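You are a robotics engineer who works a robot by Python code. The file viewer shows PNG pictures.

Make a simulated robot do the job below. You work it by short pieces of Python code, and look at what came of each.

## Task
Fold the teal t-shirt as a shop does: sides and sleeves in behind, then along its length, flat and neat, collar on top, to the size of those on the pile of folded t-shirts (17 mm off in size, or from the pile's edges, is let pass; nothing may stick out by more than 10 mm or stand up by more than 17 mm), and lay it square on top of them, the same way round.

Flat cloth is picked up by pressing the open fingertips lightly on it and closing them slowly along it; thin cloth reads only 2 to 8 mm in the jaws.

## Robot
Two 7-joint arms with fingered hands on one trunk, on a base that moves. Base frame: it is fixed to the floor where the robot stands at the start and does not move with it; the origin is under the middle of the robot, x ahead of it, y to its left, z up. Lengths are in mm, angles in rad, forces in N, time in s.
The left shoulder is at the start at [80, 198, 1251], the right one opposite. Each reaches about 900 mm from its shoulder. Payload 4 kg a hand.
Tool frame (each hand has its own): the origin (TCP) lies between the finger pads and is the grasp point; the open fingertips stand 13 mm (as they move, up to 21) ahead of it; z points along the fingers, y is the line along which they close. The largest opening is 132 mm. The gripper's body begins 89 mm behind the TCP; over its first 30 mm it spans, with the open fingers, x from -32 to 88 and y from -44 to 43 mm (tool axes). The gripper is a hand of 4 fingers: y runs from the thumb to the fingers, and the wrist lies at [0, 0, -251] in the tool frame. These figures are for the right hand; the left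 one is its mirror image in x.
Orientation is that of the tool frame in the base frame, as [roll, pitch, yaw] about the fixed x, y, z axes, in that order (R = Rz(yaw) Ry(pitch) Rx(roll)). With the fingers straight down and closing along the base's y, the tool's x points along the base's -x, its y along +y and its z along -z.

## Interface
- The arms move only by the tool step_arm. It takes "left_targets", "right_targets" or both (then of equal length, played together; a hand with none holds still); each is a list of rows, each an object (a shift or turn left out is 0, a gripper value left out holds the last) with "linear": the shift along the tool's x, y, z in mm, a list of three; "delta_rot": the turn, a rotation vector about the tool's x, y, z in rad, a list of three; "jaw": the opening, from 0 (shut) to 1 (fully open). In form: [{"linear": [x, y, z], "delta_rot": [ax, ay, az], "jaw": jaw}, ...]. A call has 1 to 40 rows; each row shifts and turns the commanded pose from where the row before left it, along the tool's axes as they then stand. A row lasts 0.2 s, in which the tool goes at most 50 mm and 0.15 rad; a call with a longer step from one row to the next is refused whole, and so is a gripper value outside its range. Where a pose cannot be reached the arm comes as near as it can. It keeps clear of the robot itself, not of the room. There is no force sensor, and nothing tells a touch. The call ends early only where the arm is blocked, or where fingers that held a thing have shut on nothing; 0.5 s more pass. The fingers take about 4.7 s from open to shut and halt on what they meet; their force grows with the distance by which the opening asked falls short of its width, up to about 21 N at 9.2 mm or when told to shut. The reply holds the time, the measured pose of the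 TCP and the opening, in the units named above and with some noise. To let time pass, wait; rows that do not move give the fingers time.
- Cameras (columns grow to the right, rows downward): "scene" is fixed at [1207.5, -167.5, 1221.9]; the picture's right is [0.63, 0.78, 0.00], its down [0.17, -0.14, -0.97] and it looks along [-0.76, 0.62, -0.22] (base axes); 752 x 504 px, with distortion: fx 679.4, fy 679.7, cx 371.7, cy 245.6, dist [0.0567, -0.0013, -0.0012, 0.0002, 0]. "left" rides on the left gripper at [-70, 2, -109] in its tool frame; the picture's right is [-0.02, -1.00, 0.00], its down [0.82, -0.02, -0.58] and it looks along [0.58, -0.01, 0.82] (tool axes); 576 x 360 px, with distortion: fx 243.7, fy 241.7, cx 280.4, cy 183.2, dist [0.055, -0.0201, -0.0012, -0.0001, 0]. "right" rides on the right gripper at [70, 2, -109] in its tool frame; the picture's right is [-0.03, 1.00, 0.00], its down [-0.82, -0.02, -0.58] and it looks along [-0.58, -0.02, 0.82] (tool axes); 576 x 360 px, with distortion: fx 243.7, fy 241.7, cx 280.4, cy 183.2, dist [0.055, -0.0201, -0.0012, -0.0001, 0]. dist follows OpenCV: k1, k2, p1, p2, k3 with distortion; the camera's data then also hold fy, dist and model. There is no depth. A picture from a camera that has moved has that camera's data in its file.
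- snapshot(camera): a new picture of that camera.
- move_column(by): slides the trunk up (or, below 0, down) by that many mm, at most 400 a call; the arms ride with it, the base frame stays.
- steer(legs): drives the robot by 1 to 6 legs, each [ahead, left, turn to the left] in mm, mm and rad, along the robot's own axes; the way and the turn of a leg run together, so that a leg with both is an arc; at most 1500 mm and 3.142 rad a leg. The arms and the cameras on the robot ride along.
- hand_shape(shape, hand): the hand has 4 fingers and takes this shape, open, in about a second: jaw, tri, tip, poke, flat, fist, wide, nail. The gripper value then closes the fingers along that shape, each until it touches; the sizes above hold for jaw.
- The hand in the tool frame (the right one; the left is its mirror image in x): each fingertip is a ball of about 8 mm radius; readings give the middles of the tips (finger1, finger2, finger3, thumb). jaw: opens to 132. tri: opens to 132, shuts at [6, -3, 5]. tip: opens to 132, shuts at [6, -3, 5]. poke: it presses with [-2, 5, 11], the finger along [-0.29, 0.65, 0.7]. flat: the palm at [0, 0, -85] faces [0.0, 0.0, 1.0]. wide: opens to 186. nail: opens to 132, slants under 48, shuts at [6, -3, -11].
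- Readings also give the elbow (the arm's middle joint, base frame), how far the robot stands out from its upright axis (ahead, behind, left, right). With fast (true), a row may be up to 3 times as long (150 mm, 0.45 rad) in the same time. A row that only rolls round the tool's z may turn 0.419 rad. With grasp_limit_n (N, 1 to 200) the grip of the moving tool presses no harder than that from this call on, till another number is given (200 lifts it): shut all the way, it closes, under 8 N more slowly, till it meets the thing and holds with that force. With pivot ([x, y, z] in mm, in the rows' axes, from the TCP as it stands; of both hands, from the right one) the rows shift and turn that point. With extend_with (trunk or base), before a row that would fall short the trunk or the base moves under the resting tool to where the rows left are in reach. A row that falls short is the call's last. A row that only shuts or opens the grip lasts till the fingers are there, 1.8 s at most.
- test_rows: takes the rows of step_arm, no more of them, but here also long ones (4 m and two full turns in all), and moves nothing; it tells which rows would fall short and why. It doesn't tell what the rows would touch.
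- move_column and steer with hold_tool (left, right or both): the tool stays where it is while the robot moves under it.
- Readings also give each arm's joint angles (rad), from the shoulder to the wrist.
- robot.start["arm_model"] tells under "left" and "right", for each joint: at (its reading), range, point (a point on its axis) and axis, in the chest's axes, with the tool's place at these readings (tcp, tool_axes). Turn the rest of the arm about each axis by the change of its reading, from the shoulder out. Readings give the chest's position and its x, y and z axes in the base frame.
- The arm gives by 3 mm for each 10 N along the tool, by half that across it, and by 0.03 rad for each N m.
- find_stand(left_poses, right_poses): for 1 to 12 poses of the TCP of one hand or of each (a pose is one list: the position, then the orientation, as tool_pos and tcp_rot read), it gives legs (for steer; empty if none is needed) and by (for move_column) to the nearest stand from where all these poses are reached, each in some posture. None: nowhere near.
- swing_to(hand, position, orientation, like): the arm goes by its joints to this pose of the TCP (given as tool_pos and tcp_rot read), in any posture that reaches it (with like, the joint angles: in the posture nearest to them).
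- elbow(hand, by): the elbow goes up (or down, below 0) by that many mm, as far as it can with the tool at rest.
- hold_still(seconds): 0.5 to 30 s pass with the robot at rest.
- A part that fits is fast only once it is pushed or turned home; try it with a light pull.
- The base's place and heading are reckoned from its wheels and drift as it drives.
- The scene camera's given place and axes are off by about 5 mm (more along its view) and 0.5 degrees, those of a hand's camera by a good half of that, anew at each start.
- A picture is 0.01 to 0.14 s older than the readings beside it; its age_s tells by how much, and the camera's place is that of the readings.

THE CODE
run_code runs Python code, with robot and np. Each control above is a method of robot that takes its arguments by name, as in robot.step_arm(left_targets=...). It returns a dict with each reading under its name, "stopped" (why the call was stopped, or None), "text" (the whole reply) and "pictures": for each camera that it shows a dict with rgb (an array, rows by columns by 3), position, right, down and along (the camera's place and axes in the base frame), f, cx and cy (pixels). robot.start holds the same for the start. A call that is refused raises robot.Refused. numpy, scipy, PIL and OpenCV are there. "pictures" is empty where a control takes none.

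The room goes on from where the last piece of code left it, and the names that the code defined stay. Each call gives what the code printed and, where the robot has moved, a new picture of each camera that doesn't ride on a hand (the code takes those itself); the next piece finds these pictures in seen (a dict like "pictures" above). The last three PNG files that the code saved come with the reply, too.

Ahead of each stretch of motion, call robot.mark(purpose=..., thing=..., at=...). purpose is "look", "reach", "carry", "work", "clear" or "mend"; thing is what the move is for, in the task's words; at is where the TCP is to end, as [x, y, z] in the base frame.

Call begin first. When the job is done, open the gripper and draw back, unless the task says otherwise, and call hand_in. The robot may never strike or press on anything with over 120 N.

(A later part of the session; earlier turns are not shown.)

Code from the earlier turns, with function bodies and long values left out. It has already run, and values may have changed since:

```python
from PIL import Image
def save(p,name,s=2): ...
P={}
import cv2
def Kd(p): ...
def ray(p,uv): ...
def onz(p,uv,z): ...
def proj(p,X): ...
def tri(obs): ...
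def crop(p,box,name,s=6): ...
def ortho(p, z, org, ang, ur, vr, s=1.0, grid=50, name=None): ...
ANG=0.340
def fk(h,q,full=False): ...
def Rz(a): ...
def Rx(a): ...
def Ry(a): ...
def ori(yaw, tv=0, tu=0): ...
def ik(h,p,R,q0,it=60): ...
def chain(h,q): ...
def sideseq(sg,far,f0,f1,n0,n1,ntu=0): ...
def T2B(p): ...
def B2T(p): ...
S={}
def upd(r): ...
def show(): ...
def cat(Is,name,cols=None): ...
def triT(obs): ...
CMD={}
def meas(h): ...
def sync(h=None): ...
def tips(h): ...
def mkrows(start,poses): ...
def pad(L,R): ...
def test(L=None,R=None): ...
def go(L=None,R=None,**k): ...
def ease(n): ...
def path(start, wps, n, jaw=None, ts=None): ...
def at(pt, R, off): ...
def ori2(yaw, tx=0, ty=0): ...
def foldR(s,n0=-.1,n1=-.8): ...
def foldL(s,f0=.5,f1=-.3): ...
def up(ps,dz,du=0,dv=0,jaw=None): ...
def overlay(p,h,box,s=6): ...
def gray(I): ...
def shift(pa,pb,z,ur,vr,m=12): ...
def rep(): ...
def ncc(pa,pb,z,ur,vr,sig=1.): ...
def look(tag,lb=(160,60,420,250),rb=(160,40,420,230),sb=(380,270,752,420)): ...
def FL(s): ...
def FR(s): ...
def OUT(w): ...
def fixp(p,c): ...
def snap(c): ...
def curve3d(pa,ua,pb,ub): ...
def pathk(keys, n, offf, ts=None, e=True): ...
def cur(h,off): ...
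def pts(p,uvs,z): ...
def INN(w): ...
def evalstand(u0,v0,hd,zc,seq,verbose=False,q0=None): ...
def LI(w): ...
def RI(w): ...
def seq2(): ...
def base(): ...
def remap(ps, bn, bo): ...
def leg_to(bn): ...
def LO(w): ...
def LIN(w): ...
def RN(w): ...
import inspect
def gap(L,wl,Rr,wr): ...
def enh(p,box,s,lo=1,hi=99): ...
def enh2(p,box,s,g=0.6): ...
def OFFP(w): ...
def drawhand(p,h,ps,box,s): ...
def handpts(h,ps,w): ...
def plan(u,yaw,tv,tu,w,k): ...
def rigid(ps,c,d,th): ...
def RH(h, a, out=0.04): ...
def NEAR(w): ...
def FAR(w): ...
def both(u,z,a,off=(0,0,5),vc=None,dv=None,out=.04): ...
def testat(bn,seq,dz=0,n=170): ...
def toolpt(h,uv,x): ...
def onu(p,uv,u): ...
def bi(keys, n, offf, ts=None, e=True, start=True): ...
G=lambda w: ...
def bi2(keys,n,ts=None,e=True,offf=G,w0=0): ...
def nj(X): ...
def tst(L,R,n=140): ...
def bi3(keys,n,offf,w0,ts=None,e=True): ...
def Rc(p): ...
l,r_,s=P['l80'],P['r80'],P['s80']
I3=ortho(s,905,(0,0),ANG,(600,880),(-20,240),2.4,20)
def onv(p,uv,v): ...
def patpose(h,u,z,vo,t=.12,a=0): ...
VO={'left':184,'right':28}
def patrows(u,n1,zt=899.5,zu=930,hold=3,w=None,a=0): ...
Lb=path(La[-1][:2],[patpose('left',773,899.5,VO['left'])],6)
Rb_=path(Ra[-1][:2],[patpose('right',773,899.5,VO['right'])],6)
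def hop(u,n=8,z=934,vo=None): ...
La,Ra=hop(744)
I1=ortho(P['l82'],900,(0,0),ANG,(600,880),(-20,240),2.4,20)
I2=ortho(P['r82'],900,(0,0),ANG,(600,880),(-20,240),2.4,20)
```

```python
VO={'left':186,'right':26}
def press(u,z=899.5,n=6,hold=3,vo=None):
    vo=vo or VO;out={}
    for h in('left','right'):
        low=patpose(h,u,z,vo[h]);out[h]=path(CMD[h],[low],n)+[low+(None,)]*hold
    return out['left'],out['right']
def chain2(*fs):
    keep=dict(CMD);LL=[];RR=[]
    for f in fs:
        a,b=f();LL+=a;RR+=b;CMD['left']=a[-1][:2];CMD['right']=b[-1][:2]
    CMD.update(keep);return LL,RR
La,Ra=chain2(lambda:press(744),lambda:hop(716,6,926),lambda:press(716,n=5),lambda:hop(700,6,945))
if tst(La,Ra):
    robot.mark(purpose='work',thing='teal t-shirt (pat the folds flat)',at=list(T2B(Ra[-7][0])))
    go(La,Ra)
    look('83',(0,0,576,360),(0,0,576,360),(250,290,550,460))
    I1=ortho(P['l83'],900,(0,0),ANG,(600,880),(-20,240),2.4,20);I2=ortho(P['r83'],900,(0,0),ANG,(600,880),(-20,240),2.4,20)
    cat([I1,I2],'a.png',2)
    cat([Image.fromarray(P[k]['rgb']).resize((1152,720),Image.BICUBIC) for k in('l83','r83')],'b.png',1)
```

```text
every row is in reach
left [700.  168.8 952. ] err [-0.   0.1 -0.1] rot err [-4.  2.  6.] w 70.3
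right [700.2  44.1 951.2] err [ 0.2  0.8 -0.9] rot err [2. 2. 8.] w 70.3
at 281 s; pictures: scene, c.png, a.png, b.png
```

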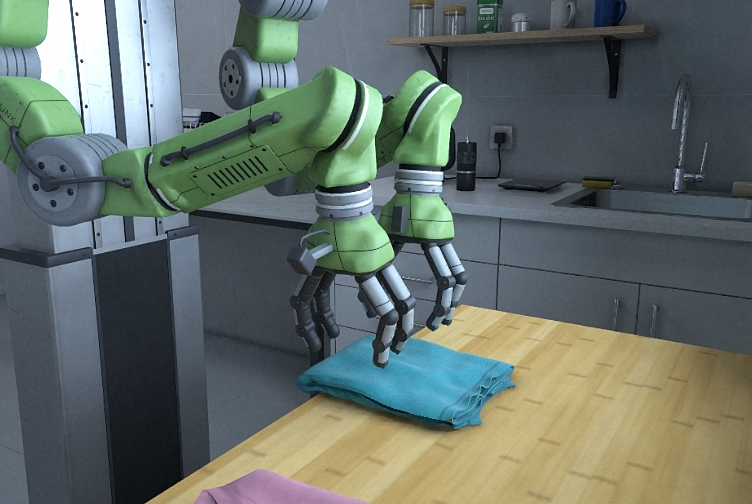

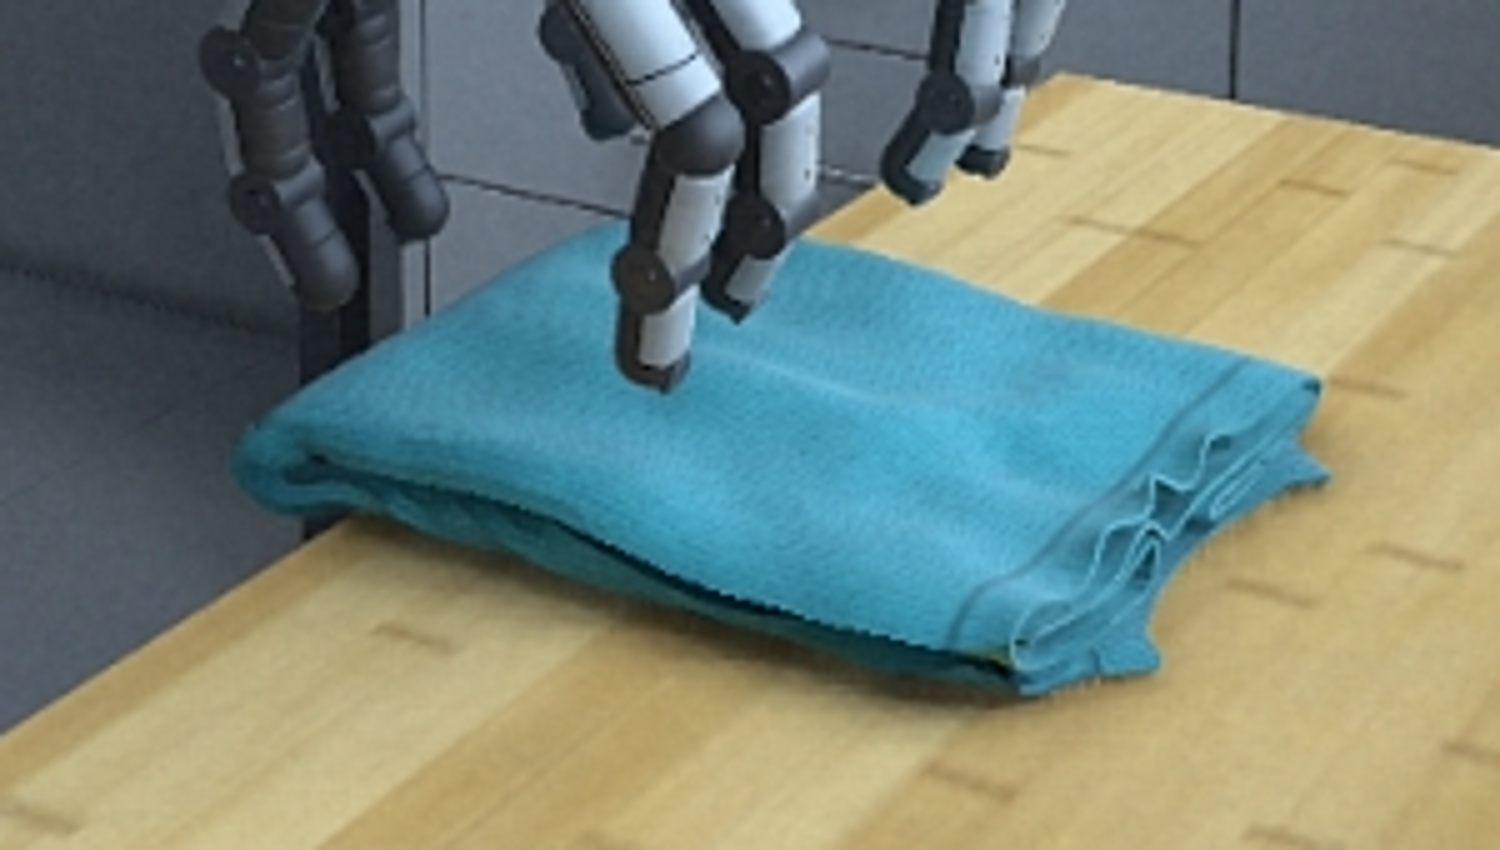

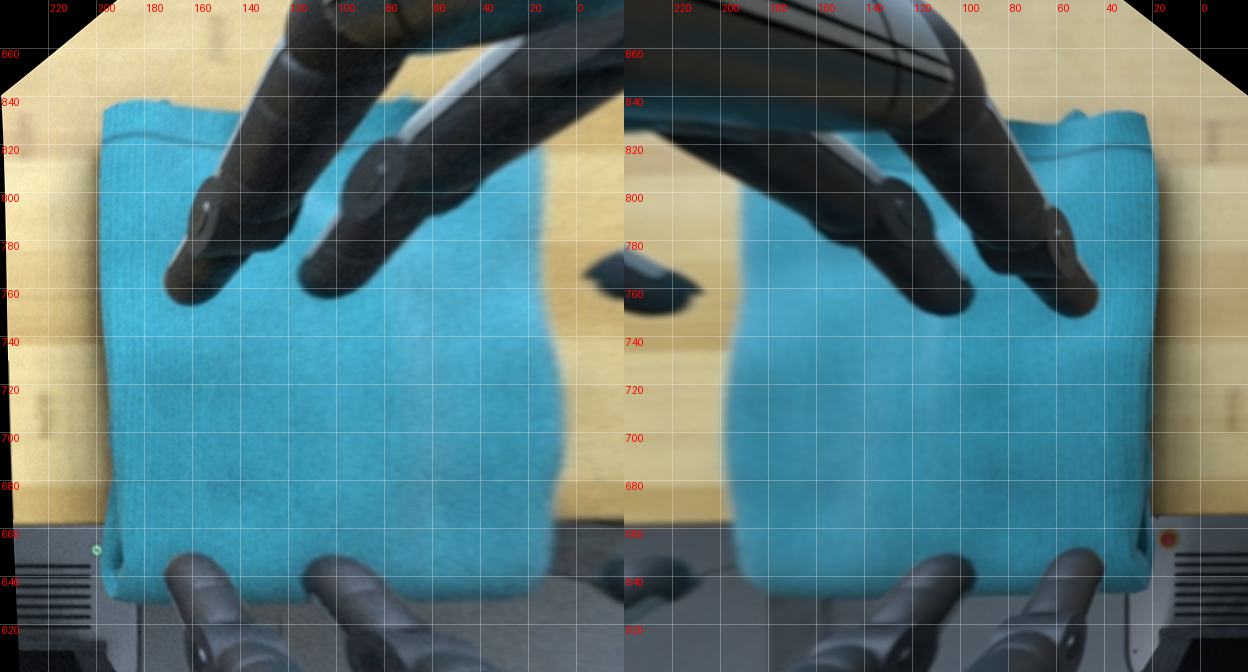

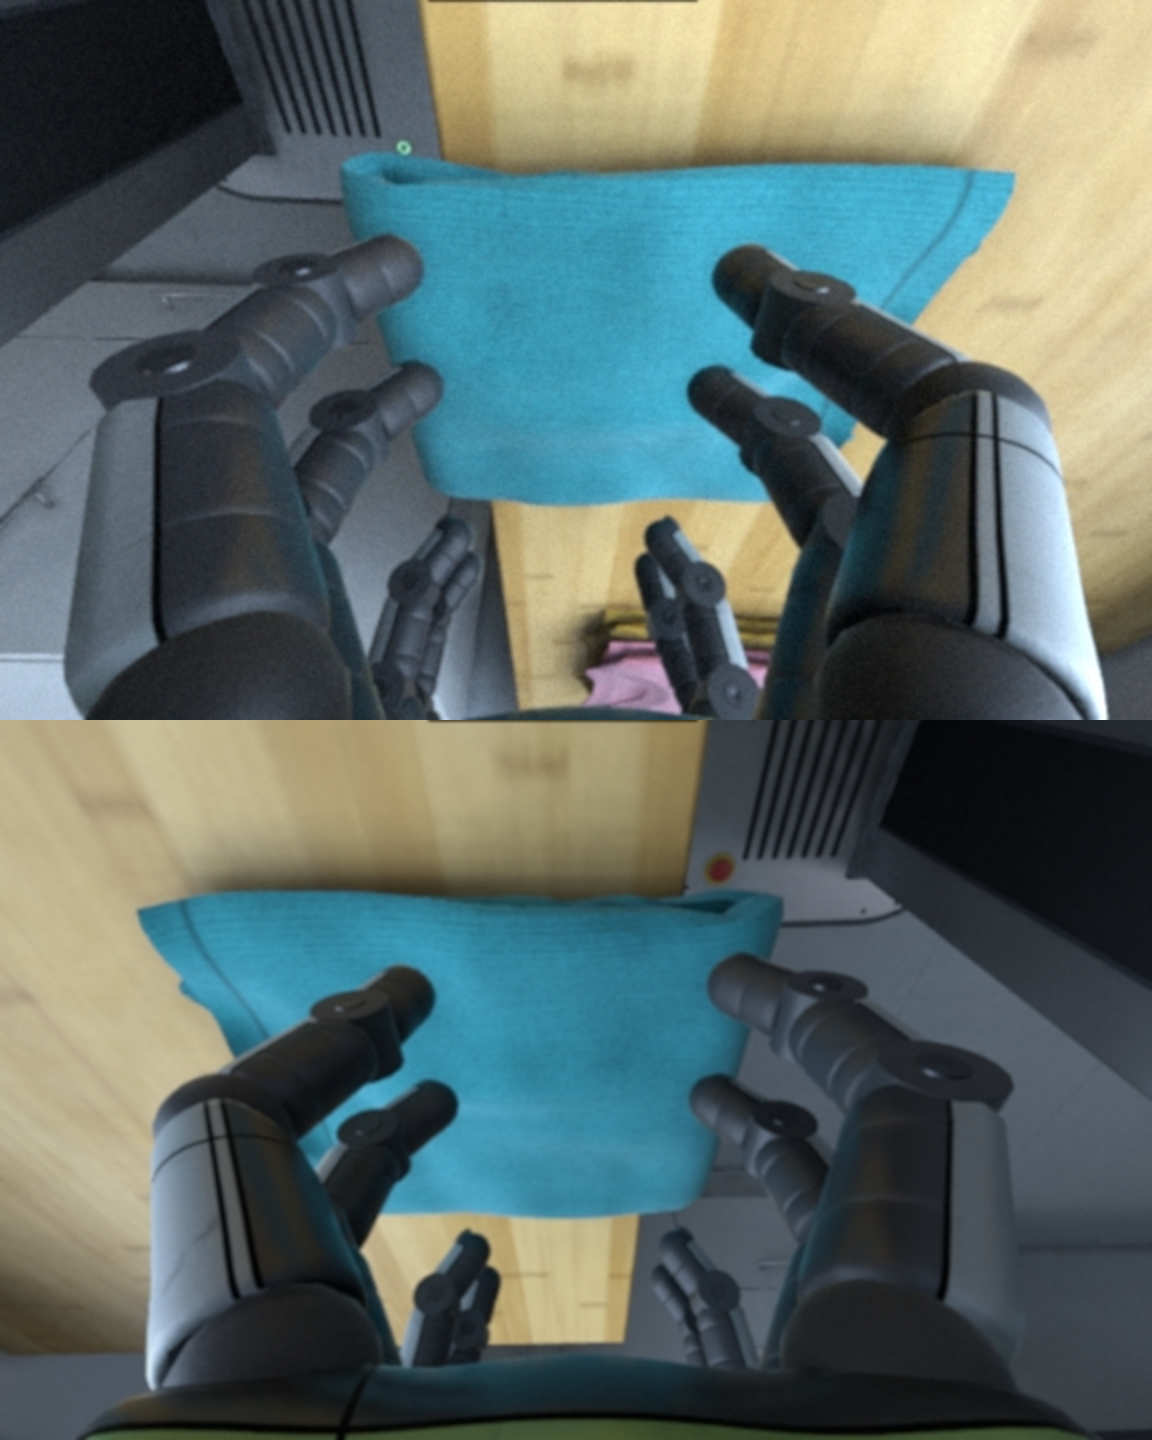

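```python
s=P['s83'];print(base(),S['stands out'],S['trunk travel left (down, up)'])
print('column',[onv(s,uv,v) for uv,v in(((92,255),10),((168,240),210),((205,400),250))])
I1=ortho(P['l78'],250,(0,0),ANG,(0,800),(-500,600),.8,100);I2=ortho(P['r78'],250,(0,0),ANG,(0,800),(-500,600),.8,100)
cat([I1,I2],'a.png',2)
PV=-263;DV=61
def pl(u,z,a,vc=None):return both(u,z,a,(0,0,3),PV if vc is None else vc,DV)
seqP=[pl(640,1135,-.55),pl(710,1120,-.45),pl(760,1103,-.35),pl(830,1055,-.05),pl(890,985,.4),pl(919,940,.7),pl(950,945,.65),pl(950,1000,.3)]
for u0 in(460,490,520):
    for dz in(0,45):
        testat([u0,-120,0],seqP,dz,120)
```

```text
[315.  110.5  -0. ] [460.0, 280.0, 300.0, 300.0] [-798.0, 42.0]
column [[292.3, 10.0, 1002.8], [215.1, 210.0, 977.1], [237.8, 250.0, 678.6]]
[460, -120, 0] 0 left hand would fall short: row 1, 2, 6, 7 (row 1: joint 3, 6 at its end (1 is at the shoulder); short by 37.0 mm and 0. | right hand would fall short: row 1, 2, 3, 5, 6 (row 1: joint 2, 4 at its end (1 is at the shoulder); short by 110.0 mm a
[460, -120, 0] 45 left hand would fall short: row 6, 7, 8 (row 6: the arm is stretched; short by 14.0 mm and 0.07 rad; another posture of  | right hand would fall short: row 1, 2, 3 (row 1: joint 2, 4 at its end (1 is at the shoulder); short by 99.0 mm and 0.19
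[490, -120, 0] 0 left hand would fall short: row 1, 2 (row 1: joint 3, 6 at its end (1 is at the shoulder); short by 55.0 mm and 0.105 ra | right hand would fall short: row 1, 2, 3, 5, 6, 7, 8 (row 1: joint 2, 4 at its end (1 is at the shoulder); short by 132.
[490, -120, 0] 45 left hand would fall short: row 1, 6, 7 (row 1: joint 3, 6 at its end (1 is at the shoulder); short by 11.0 mm and 0.017 | right hand would fall short: row 1, 2, 3 (row 1: joint 2, 4 at its end (1 is at the shoulder); short by 121.0 mm and 0.2
[520, -120, 0] 0 left hand would fall short: row 1, 2, 3 (row 1: joint 2, 3, 6 at its end (1 is at the shoulder); short by 72.0 mm and 0. | right hand would fall short: row 1, 2, 3, 4, 5, 6, 7, 8 (row 1: joint 2, 4 at its end (1 is at the shoulder); short by 1
[520, -120, 0] 45 left hand would fall short: row 1, 3 (row 1: joint 3, 6 at its end (1 is at the shoulder); short by 29.0 mm and 0.052 ra | right hand would fall short: row 1, 2, 3 (row 1: joint 2, 4 at its end (1 is at the shoulder); short by 143.0 mm and 0.2
at 281 s; pictures: scene, a.png
```

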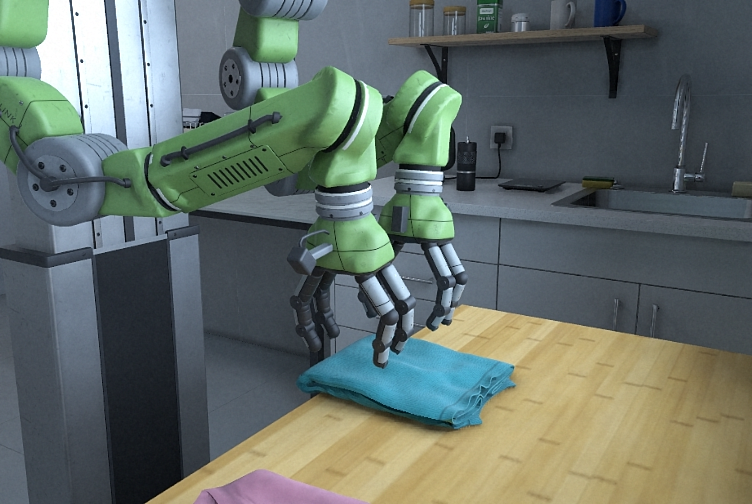

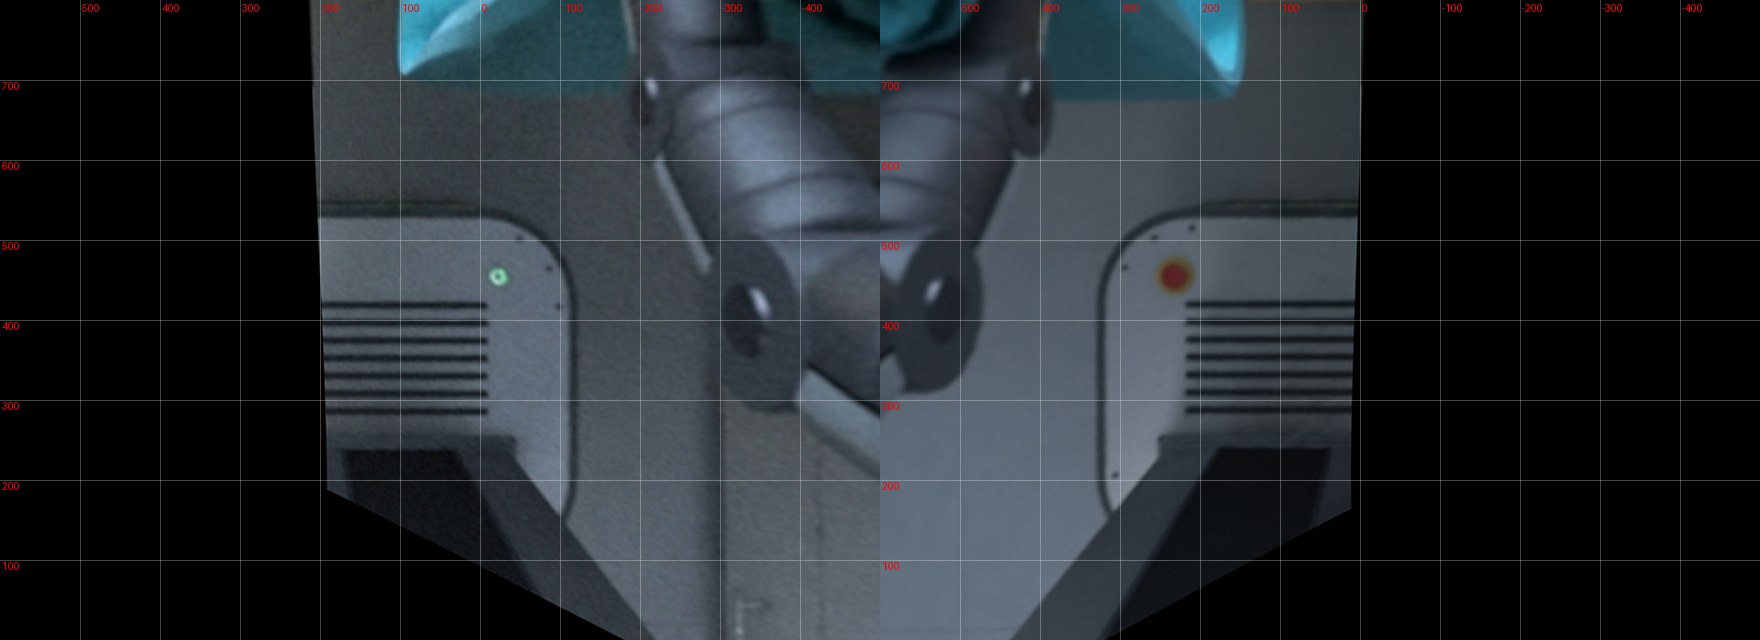

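```python
import re
def short(bn,seq,dz=0):
    b=base();L=[];Rr=[]
    for st in seq:
        for h,X in(('left',L),('right',Rr)):
            p,R=remap(st[h],bn,b);X.append((p-[0,0,dz],R,None))
    t=robot.test_rows(**pad(L,Rr))['text']
    return 'ok' if t.startswith('every') else '; '.join(x[0]+':'+re.search(r'short: row ([\d, ]+)',x).group(1)+'by '+(re.search(r'short by ([\d.]+)',x) or [0,'?'])[1]+(' arm' if 'other arm' in x else '') for x in t.split('\n') if 'fall short' in x)
seqA=[pl(660,1135,-.55),pl(710,1120,-.45),pl(760,1103,-.35),pl(830,1055,-.15)]
seqB=[pl(830,1055,-.15),pl(890,985,.3),pl(919,940,.62),pl(945,945,.58),pl(945,1000,.25)]
for th in(0,-.15,-.3):
    for u0 in(380,420,460,500):
        print(th,u0,'| A',short([u0,-110,th],seqA,40),'| B',short([u0,-110,th],seqB,40),'| B low',short([u0,-110,th],seqB,-20))
```

```text
0 380 | A r:1, 2, 3 by 28.0 | B l:3, 4, 5 by 36.0; r:3, 4 by 10.0 | B low l:3, 4, 5 by 27.0; r:4 by 25.0
0 420 | A r:1, 2, 3 by 56.0 | B l:3, 4, 5 by 22.0 | B low l:3, 4 by 10.0
0 460 | A r:1, 2, 3, 4 by 88.0 | B l:3, 4 by 6.0 | B low r:2, 3, 4 by 69.0
0 500 | A l:1 by 8.0; r:1, 2, 3, 4 by 118.0 | B ok | B low r:1, 2, 3, 4, 5 by 6.0
-0.15 380 | A ok | B l:3, 4, 5 by 23.0; r:3, 4, 5 by 23.0 | B low l:3, 4, 5 by 14.0; r:3, 4, 5 by 14.0
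-0.15 420 | A r:1 by 26.0 | B l:3, 4 by 7.0; r:3, 4 by 7.0 | B low ok
-0.15 460 | A r:1, 2 by 58.0 | B ok | B low ok
-0.15 500 | A l:1, 2 by 25.0; r:1, 2 by 89.0 | B ok | B low r:2, 3, 4, 5 by 70.0
-0.3 380 | A ok | B l:3, 4 by 9.0; r:3, 4, 5 by 35.0 | B low l:4 by 10.0; r:3, 4, 5 by 26.0
-0.3 420 | A ok | B r:3, 4, 5 by 19.0 | B low r:3, 4 by 9.0
-0.3 460 | A l:1 by 14.0; r:1 by 31.0 | B r:3, 4 by 5.0 | B low ok
-0.3 500 | A l:1, 2 by 35.0; r:1, 2 by 61.0 | B ok | B low r:2 by 61.0
at 281 s; pictures: scene
```

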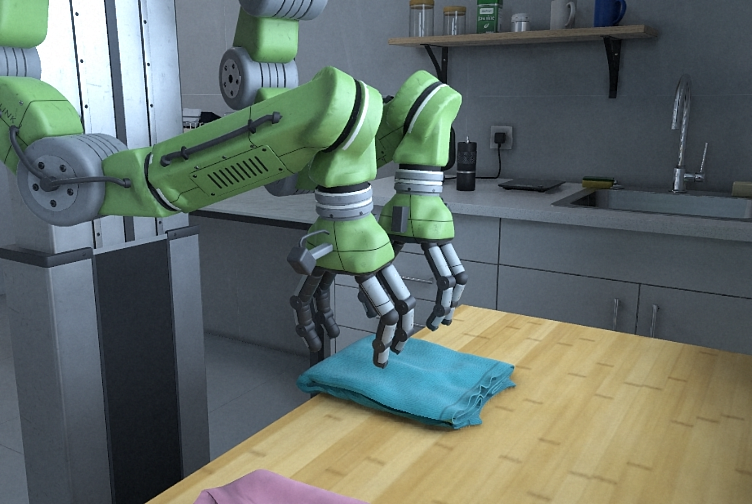

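```python
seqP=[pl(700,1132,-.5),pl(745,1106,-.35),pl(790,1085,-.22),pl(840,1040,-.02),pl(890,980,.35),pl(919,940,.62),pl(945,945,.56),pl(945,1000,.25)]
for th in(-.17,-.22,-.27):
    for u0 in(430,445,460):
        print(th,u0,[short([u0,-115,th],seqP,dz) for dz in(20,40)])
```

```text
-0.17 430 ['r:7 by 19.0', 'l:7 by 19.0; r:6, 7 by 5.0']
-0.17 445 ['r:1 by 7.0', 'ok']
-0.17 460 ['r:1 by 18.0', 'r:1 by 13.0']
-0.22 430 ['r:6, 7 by 5.0', 'r:6, 7 by 9.0']
-0.22 445 ['ok', 'r:6, 7 by 3.0']
-0.22 460 ['l:1 by 4.0; r:1 by 10.0', 'r:1 by 4.0']
-0.27 430 ['r:6, 7 by 9.0', 'r:6, 7 by 14.0']
-0.27 445 ['r:6, 7 by 4.0', 'r:6, 7 by 7.0']
-0.27 460 ['l:1 by 8.0', 'r:7 by 19.0']
at 281 s; pictures: scene
```

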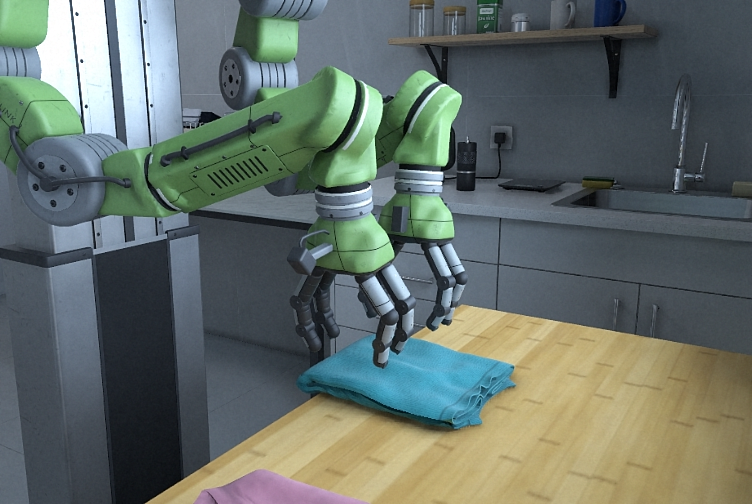

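```python
VC=108;DV=61;A=-1.4
La,Ra=bi2([(622,952,-.35,70),(598,915,-.85,70),(604,872,-1.25,70),(612,862,A,70)],20,ts=[0,.28,.58,.85,1],offf=NEAR,w0=70)
for h,X in(('left',La),('right',Ra)):
    Q=np.vstack([np.c_[handpts(h,x,x[2])] for x in X]);m=Q[:,2]-Q[:,3]<920;print(h,(Q[m,0]+Q[m,3]).max())
if tst(La,Ra):
    robot.mark(purpose='reach',thing='teal t-shirt (folded end)',at=list(T2B(Ra[-1][0])))
    go(La,Ra);rep()
    look('84',(130,0,430,360),(130,0,430,360),(250,290,550,460))
```

```text
left 622.0
right 622.0
every row is in reach
left [613.5 169.9 905.9] err [-0.9 -0.8  0.7] rot err [ 0.  0. -3.] w 70.3
right [615.1  45.4 905.2] err [0.8 0.1 0. ] rot err [4. 2. 9.] w 70.3
left [[-18.2, 44.0, 4.9], [18.1, 42.6, 4.7], [17.4, -43.1, 6.3], [-18.0, -42.4, 4.3]] 
 [[610.9 186.4 861. ]
 [610.8 150.1 863.9]
 [627.  154.2 948. ]
 [625.  189.5 946.2]]
right [[18.1, 43.0, 4.9], [-18.3, 42.4, 5.9], [-17.8, -43.0, 6.6], [17.9, -42.9, 6.3]] 
 [[612.7  29.2 861.2]
 [613.5  65.5 863.3]
 [628.9  61.4 947.2]
 [628.9  25.8 945.5]]
at 287 s; pictures: scene, a.png, b.png, c.png
```

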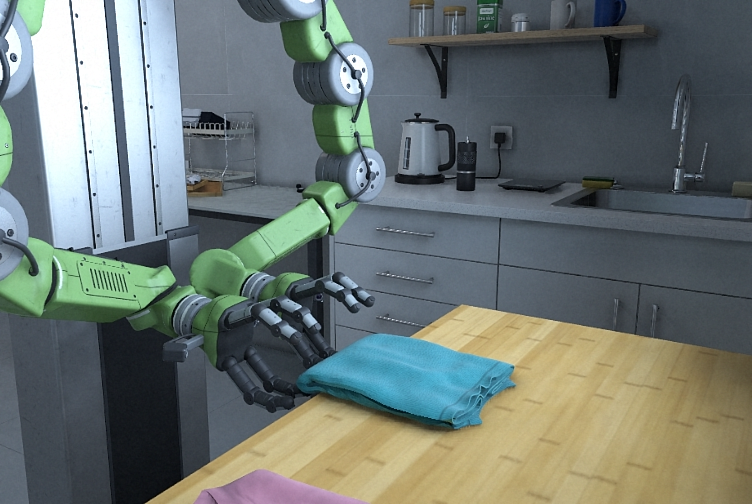

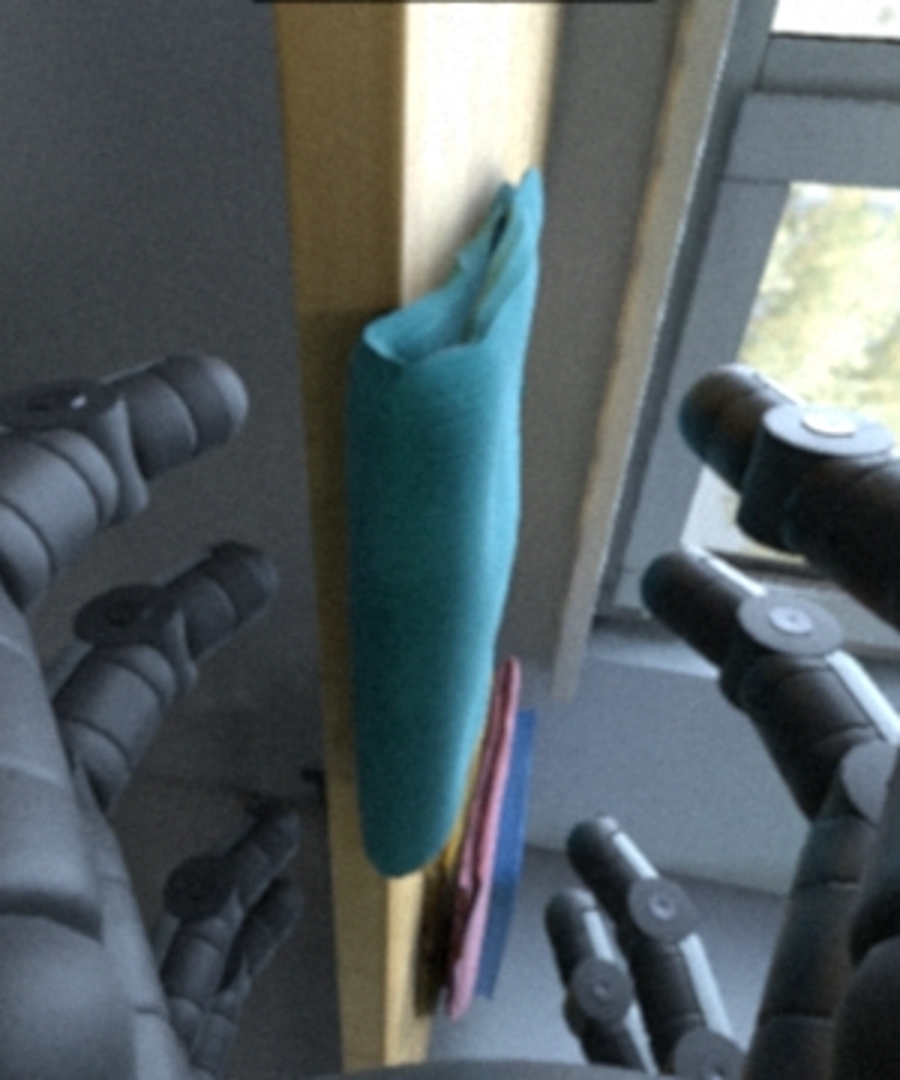

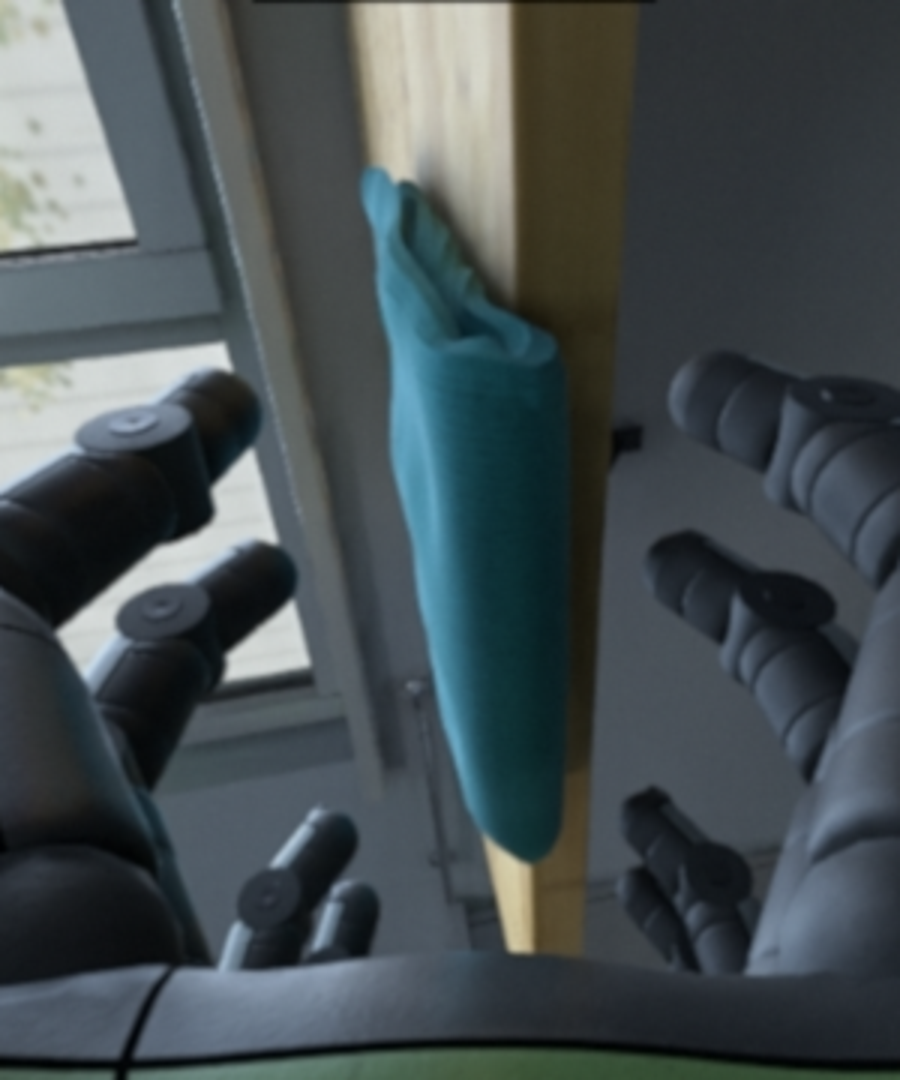

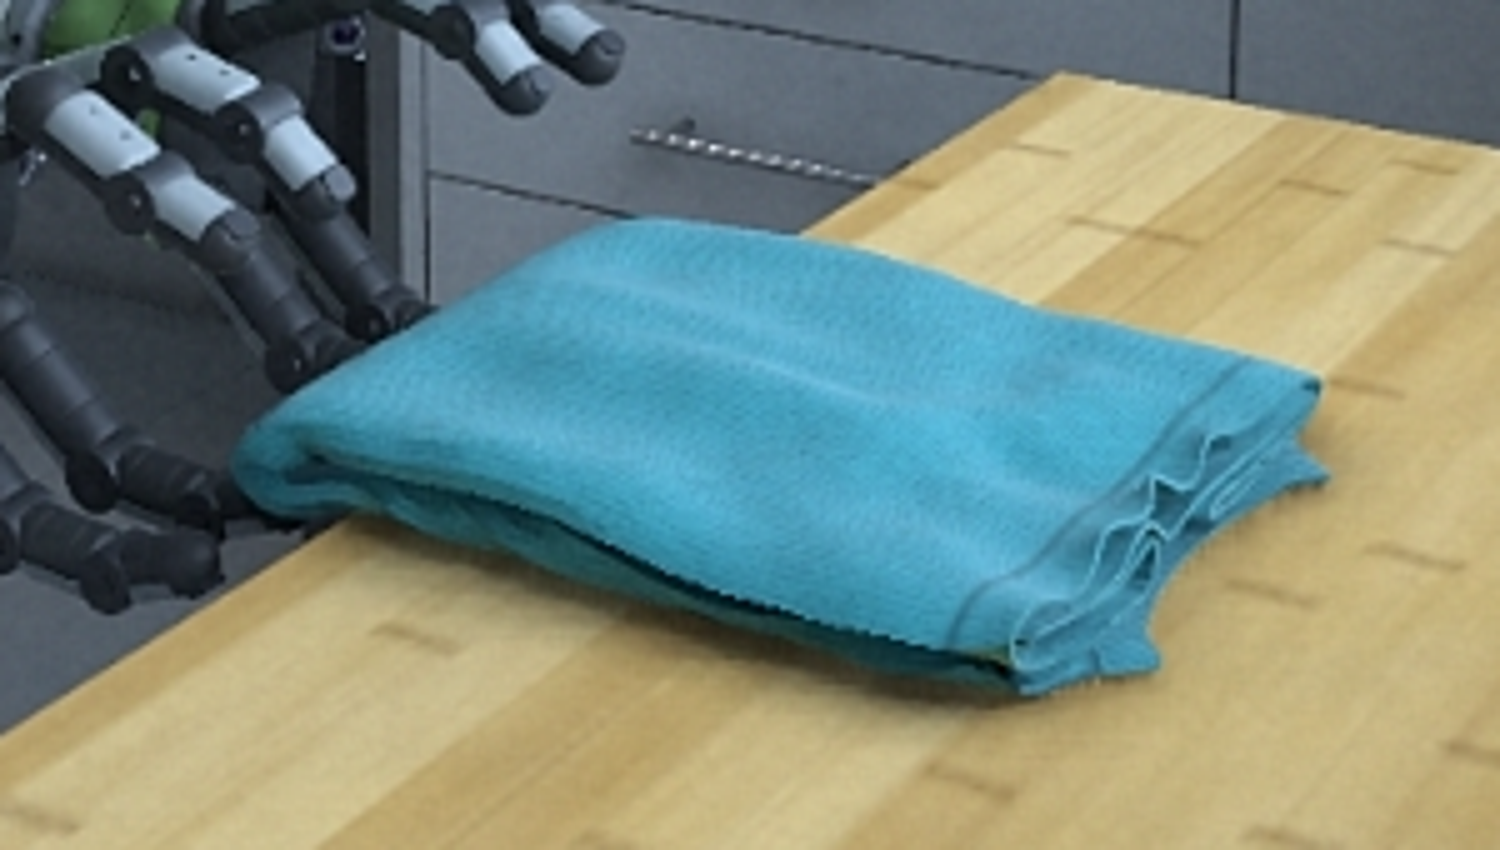

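```python
l,r_=P['l84'],P['r84']
print('under',onu(l,(246.3,170),637),onu(r_,(319.5,170),637))
print('top',onu(l,(303.3,160),700),onu(r_,(260.3,145),700),onu(l,(295,215),690))
print('sides',onu(l,(252,108),637),onu(r_,(314,111),637))
print('left tip',triT([(l,(266,121)),(r_,(306,287))]),'right tip',triT([(l,(262,292)),(r_,(303,120))]))
```

```text
under [637.0, 152.4, 879.5] [637.0, 63.4, 879.0]
top [700.0, 130.0, 914.0] [700.0, 71.2, 912.2] [690.0, 70.4, 913.7]
sides [637.0, 194.3, 883.6] [637.0, 23.3, 883.4]
left tip (array([632.2, 189.7, 891.4]), [1.3, 1.3]) right tip (array([628.8,  24.1, 893.3]), [1.5, 1.5])
at 287 s; pictures: none, as the robot has not moved
```

```python
VC=108.3
La,Ra=bi2([(640,864,A,64),(651,869,A,52),(652,877,A,34),(652,880,A,8)],15,ts=[0,.24,.44,.68,1],offf=NEAR,w0=70,e=False)
La+=[La[-1][:2]+(0,)]*2;Ra+=[Ra[-1][:2]+(0,)]*2
if tst(La,Ra):
    robot.mark(purpose='reach',thing='teal t-shirt (grip the folded end)',at=list(T2B(Ra[-1][0])))
    go(La,Ra);rep()
    look('85',(130,0,430,360),(130,0,430,360),(250,290,550,460))
```

```text
every row is in reach
left [648.5 169.6 893.5] err [-0.6 -0.3  0.8] rot err [ 0.  0. -3.] w 12.9
right [649.1  47.2 892.5] err [-0.   0.4 -0.2] rot err [4. 0. 9.] w 13.7
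left [[-17.9, 6.0, 1.8], [18.0, 8.5, 3.6], [18.6, -10.5, 3.6], [-18.9, -10.1, 2.6]] 
 [[649.3 187.2 886.6]
 [650.5 151.2 885.2]
 [653.7 151.3 904. ]
 [652.8 188.8 902.2]]
right [[17.9, 7.9, 2.5], [-18.0, 10.8, 2.5], [-18.0, -8.1, 1.7], [19.1, -10.6, 3.6]] 
 [[650.4  29.7 883.5]
 [649.6  65.7 882.2]
 [652.   64.9 901. ]
 [654.6  27.8 901.5]]
at 293 s; pictures: scene, a.png, b.png, c.png
```

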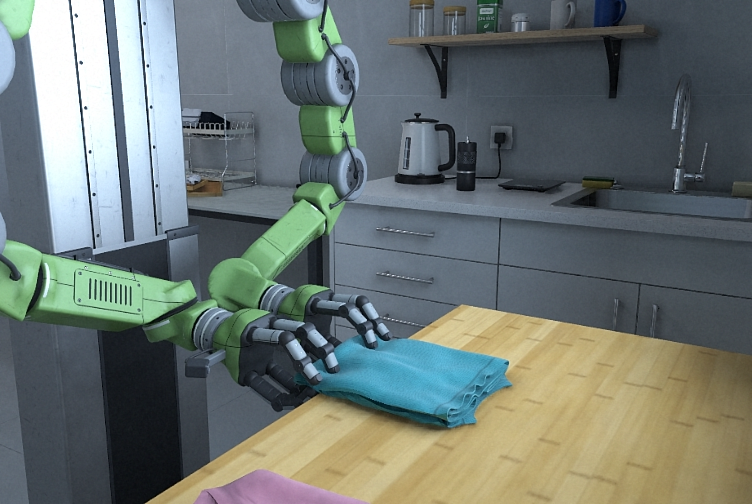

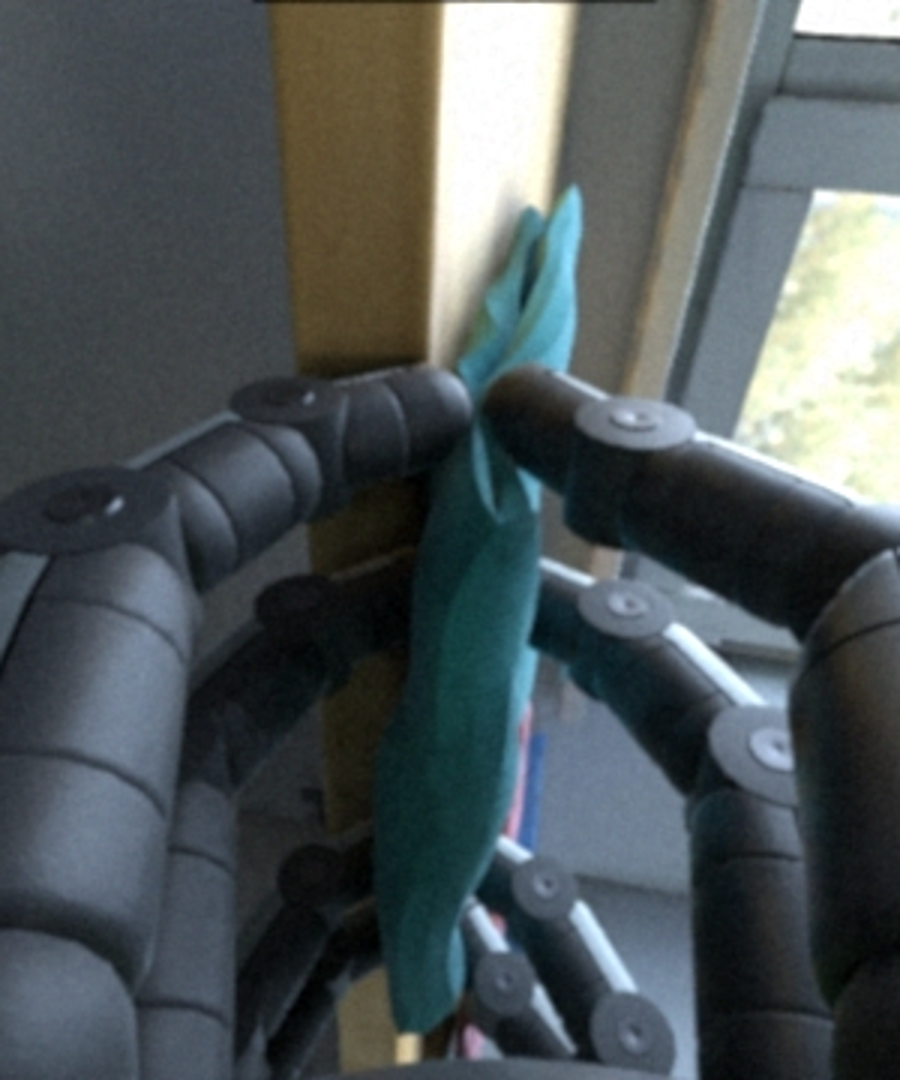

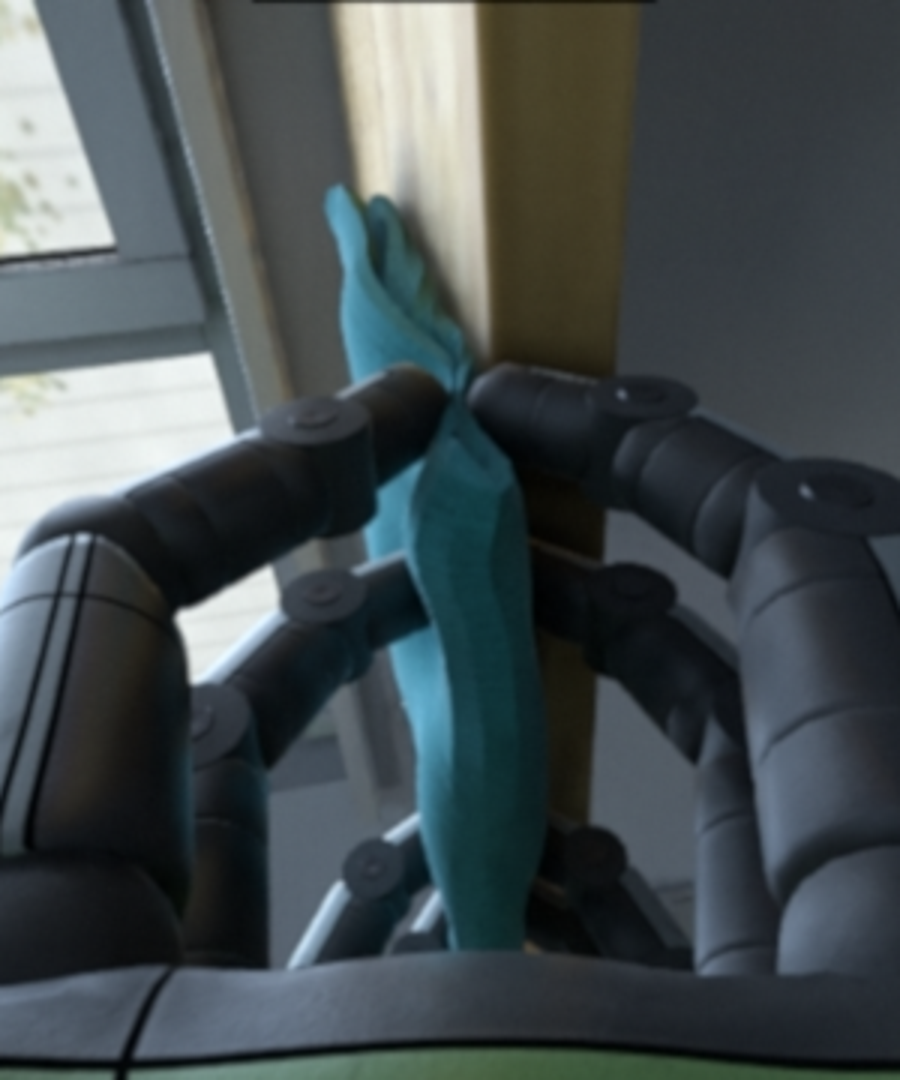

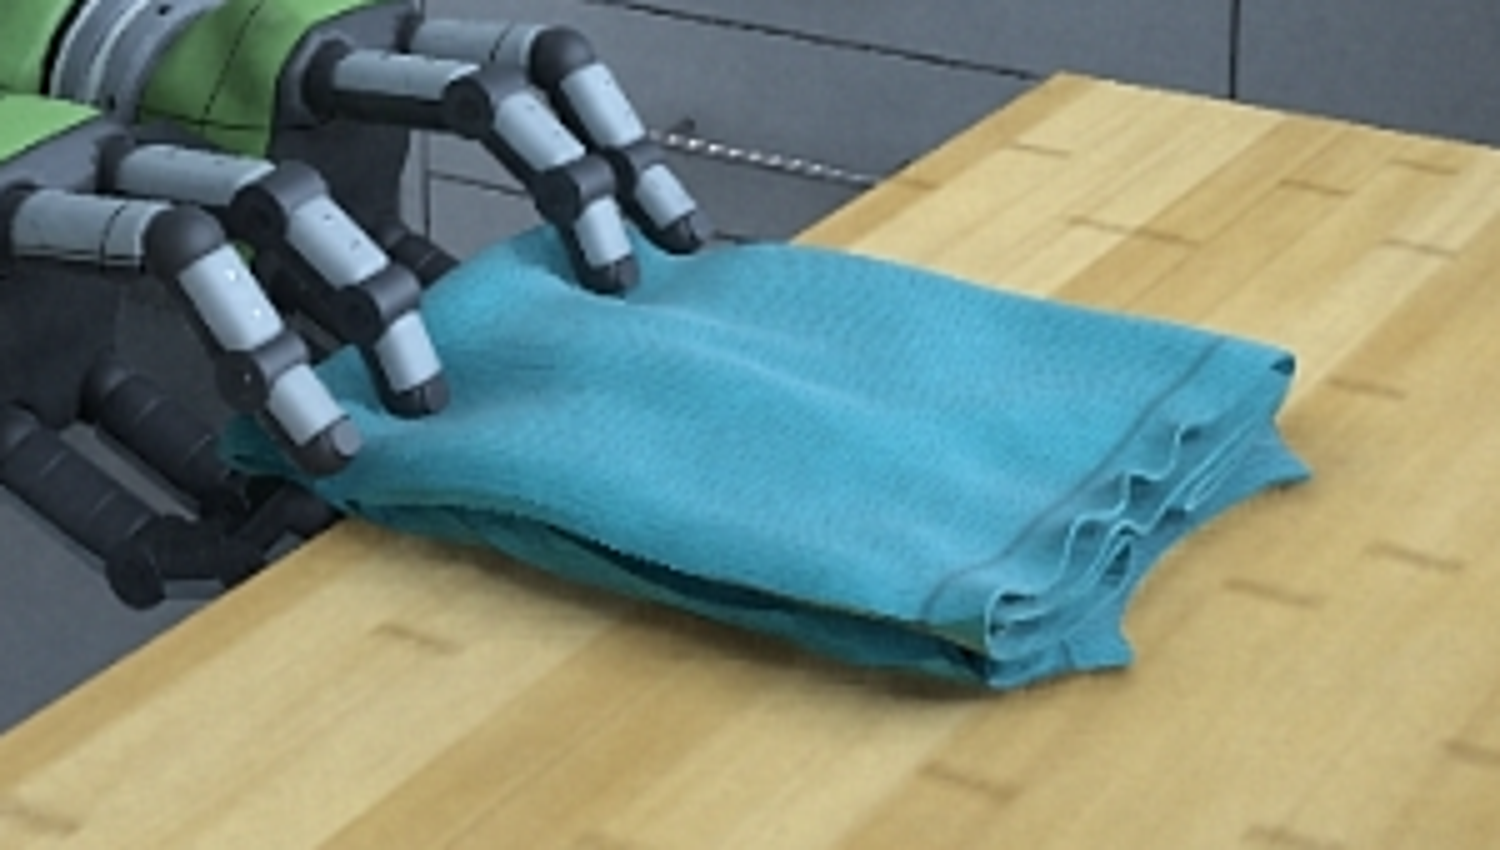

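```python
BP=[430,-115,-.18];bo=base()
cp=pl(698,1097,-.48)
out={}
for h,sg in(('left',1),('right',-1)):
    K=[(cur(h,G(0)),CMD[h][1],0)]+[((u,VC+sg*DV,z),RH(h,a),0) for u,z,a in((660,945,-1.12),(672,1010,-.8),(674,1065,-.55))]
    p,R=remap(cp[h],BP,bo);pg=p+R@np.array(G(0))
    K+=[((660,VC+sg*DV-18,1092),Rz(.03)@RH(h,-.5),0),(pg,R,0)]
    out[h]=nj(pathk(K,30,G,ts=[0,.2,.4,.57,.72,1]))
La,Ra=out['left'],out['right']
dd=[np.linalg.norm((a[0]+a[1]@np.array(G(0)))-(b[0]+b[1]@np.array(G(0)))) for a,b in zip(La,Ra)];print(min(dd),max(dd))
if tst(La,Ra):
    robot.mark(purpose='carry',thing='teal t-shirt',at=list(T2B(Ra[-1][0])))
    go(La,Ra);rep()
    look('86',(0,0,576,360),(0,0,576,360),(130,150,500,450))
```

```text
121.5280275474207 122.84170911727969
every row is in reach
left [ 592.6   71.5 1100.5] err [-0.2 -0.4  0.8] rot err [-2.  1. -2.] w 11.5
right [ 615.5  -48.7 1099.4] err [ 1.2 -0.3 -0.3] rot err [-0.  0.  7.] w 12.6
left [[-17.9, 7.9, 2.6], [18.2, 10.0, 4.3], [18.3, -8.4, 3.0], [-18.7, -9.1, 2.5]] 
 [[ 583.8   87.8 1093.8]
 [ 589.    52.  1092.8]
 [ 604.4   55.1 1102.5]
 [ 598.4   91.6 1101.7]]
right [[18.2, 8.6, 3.1], [-17.9, 12.8, 3.0], [-17.9, -7.3, 2.4], [18.3, -9.0, 2.4]] 
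 [[ 612.7  -67.5 1092. ]
 [ 602.3  -32.6 1091.6]
 [ 619.7  -29.8 1101.4]
 [ 627.8  -65.1 1100.7]]
at 301 s; pictures: scene, a.png, b.png, c.png
```

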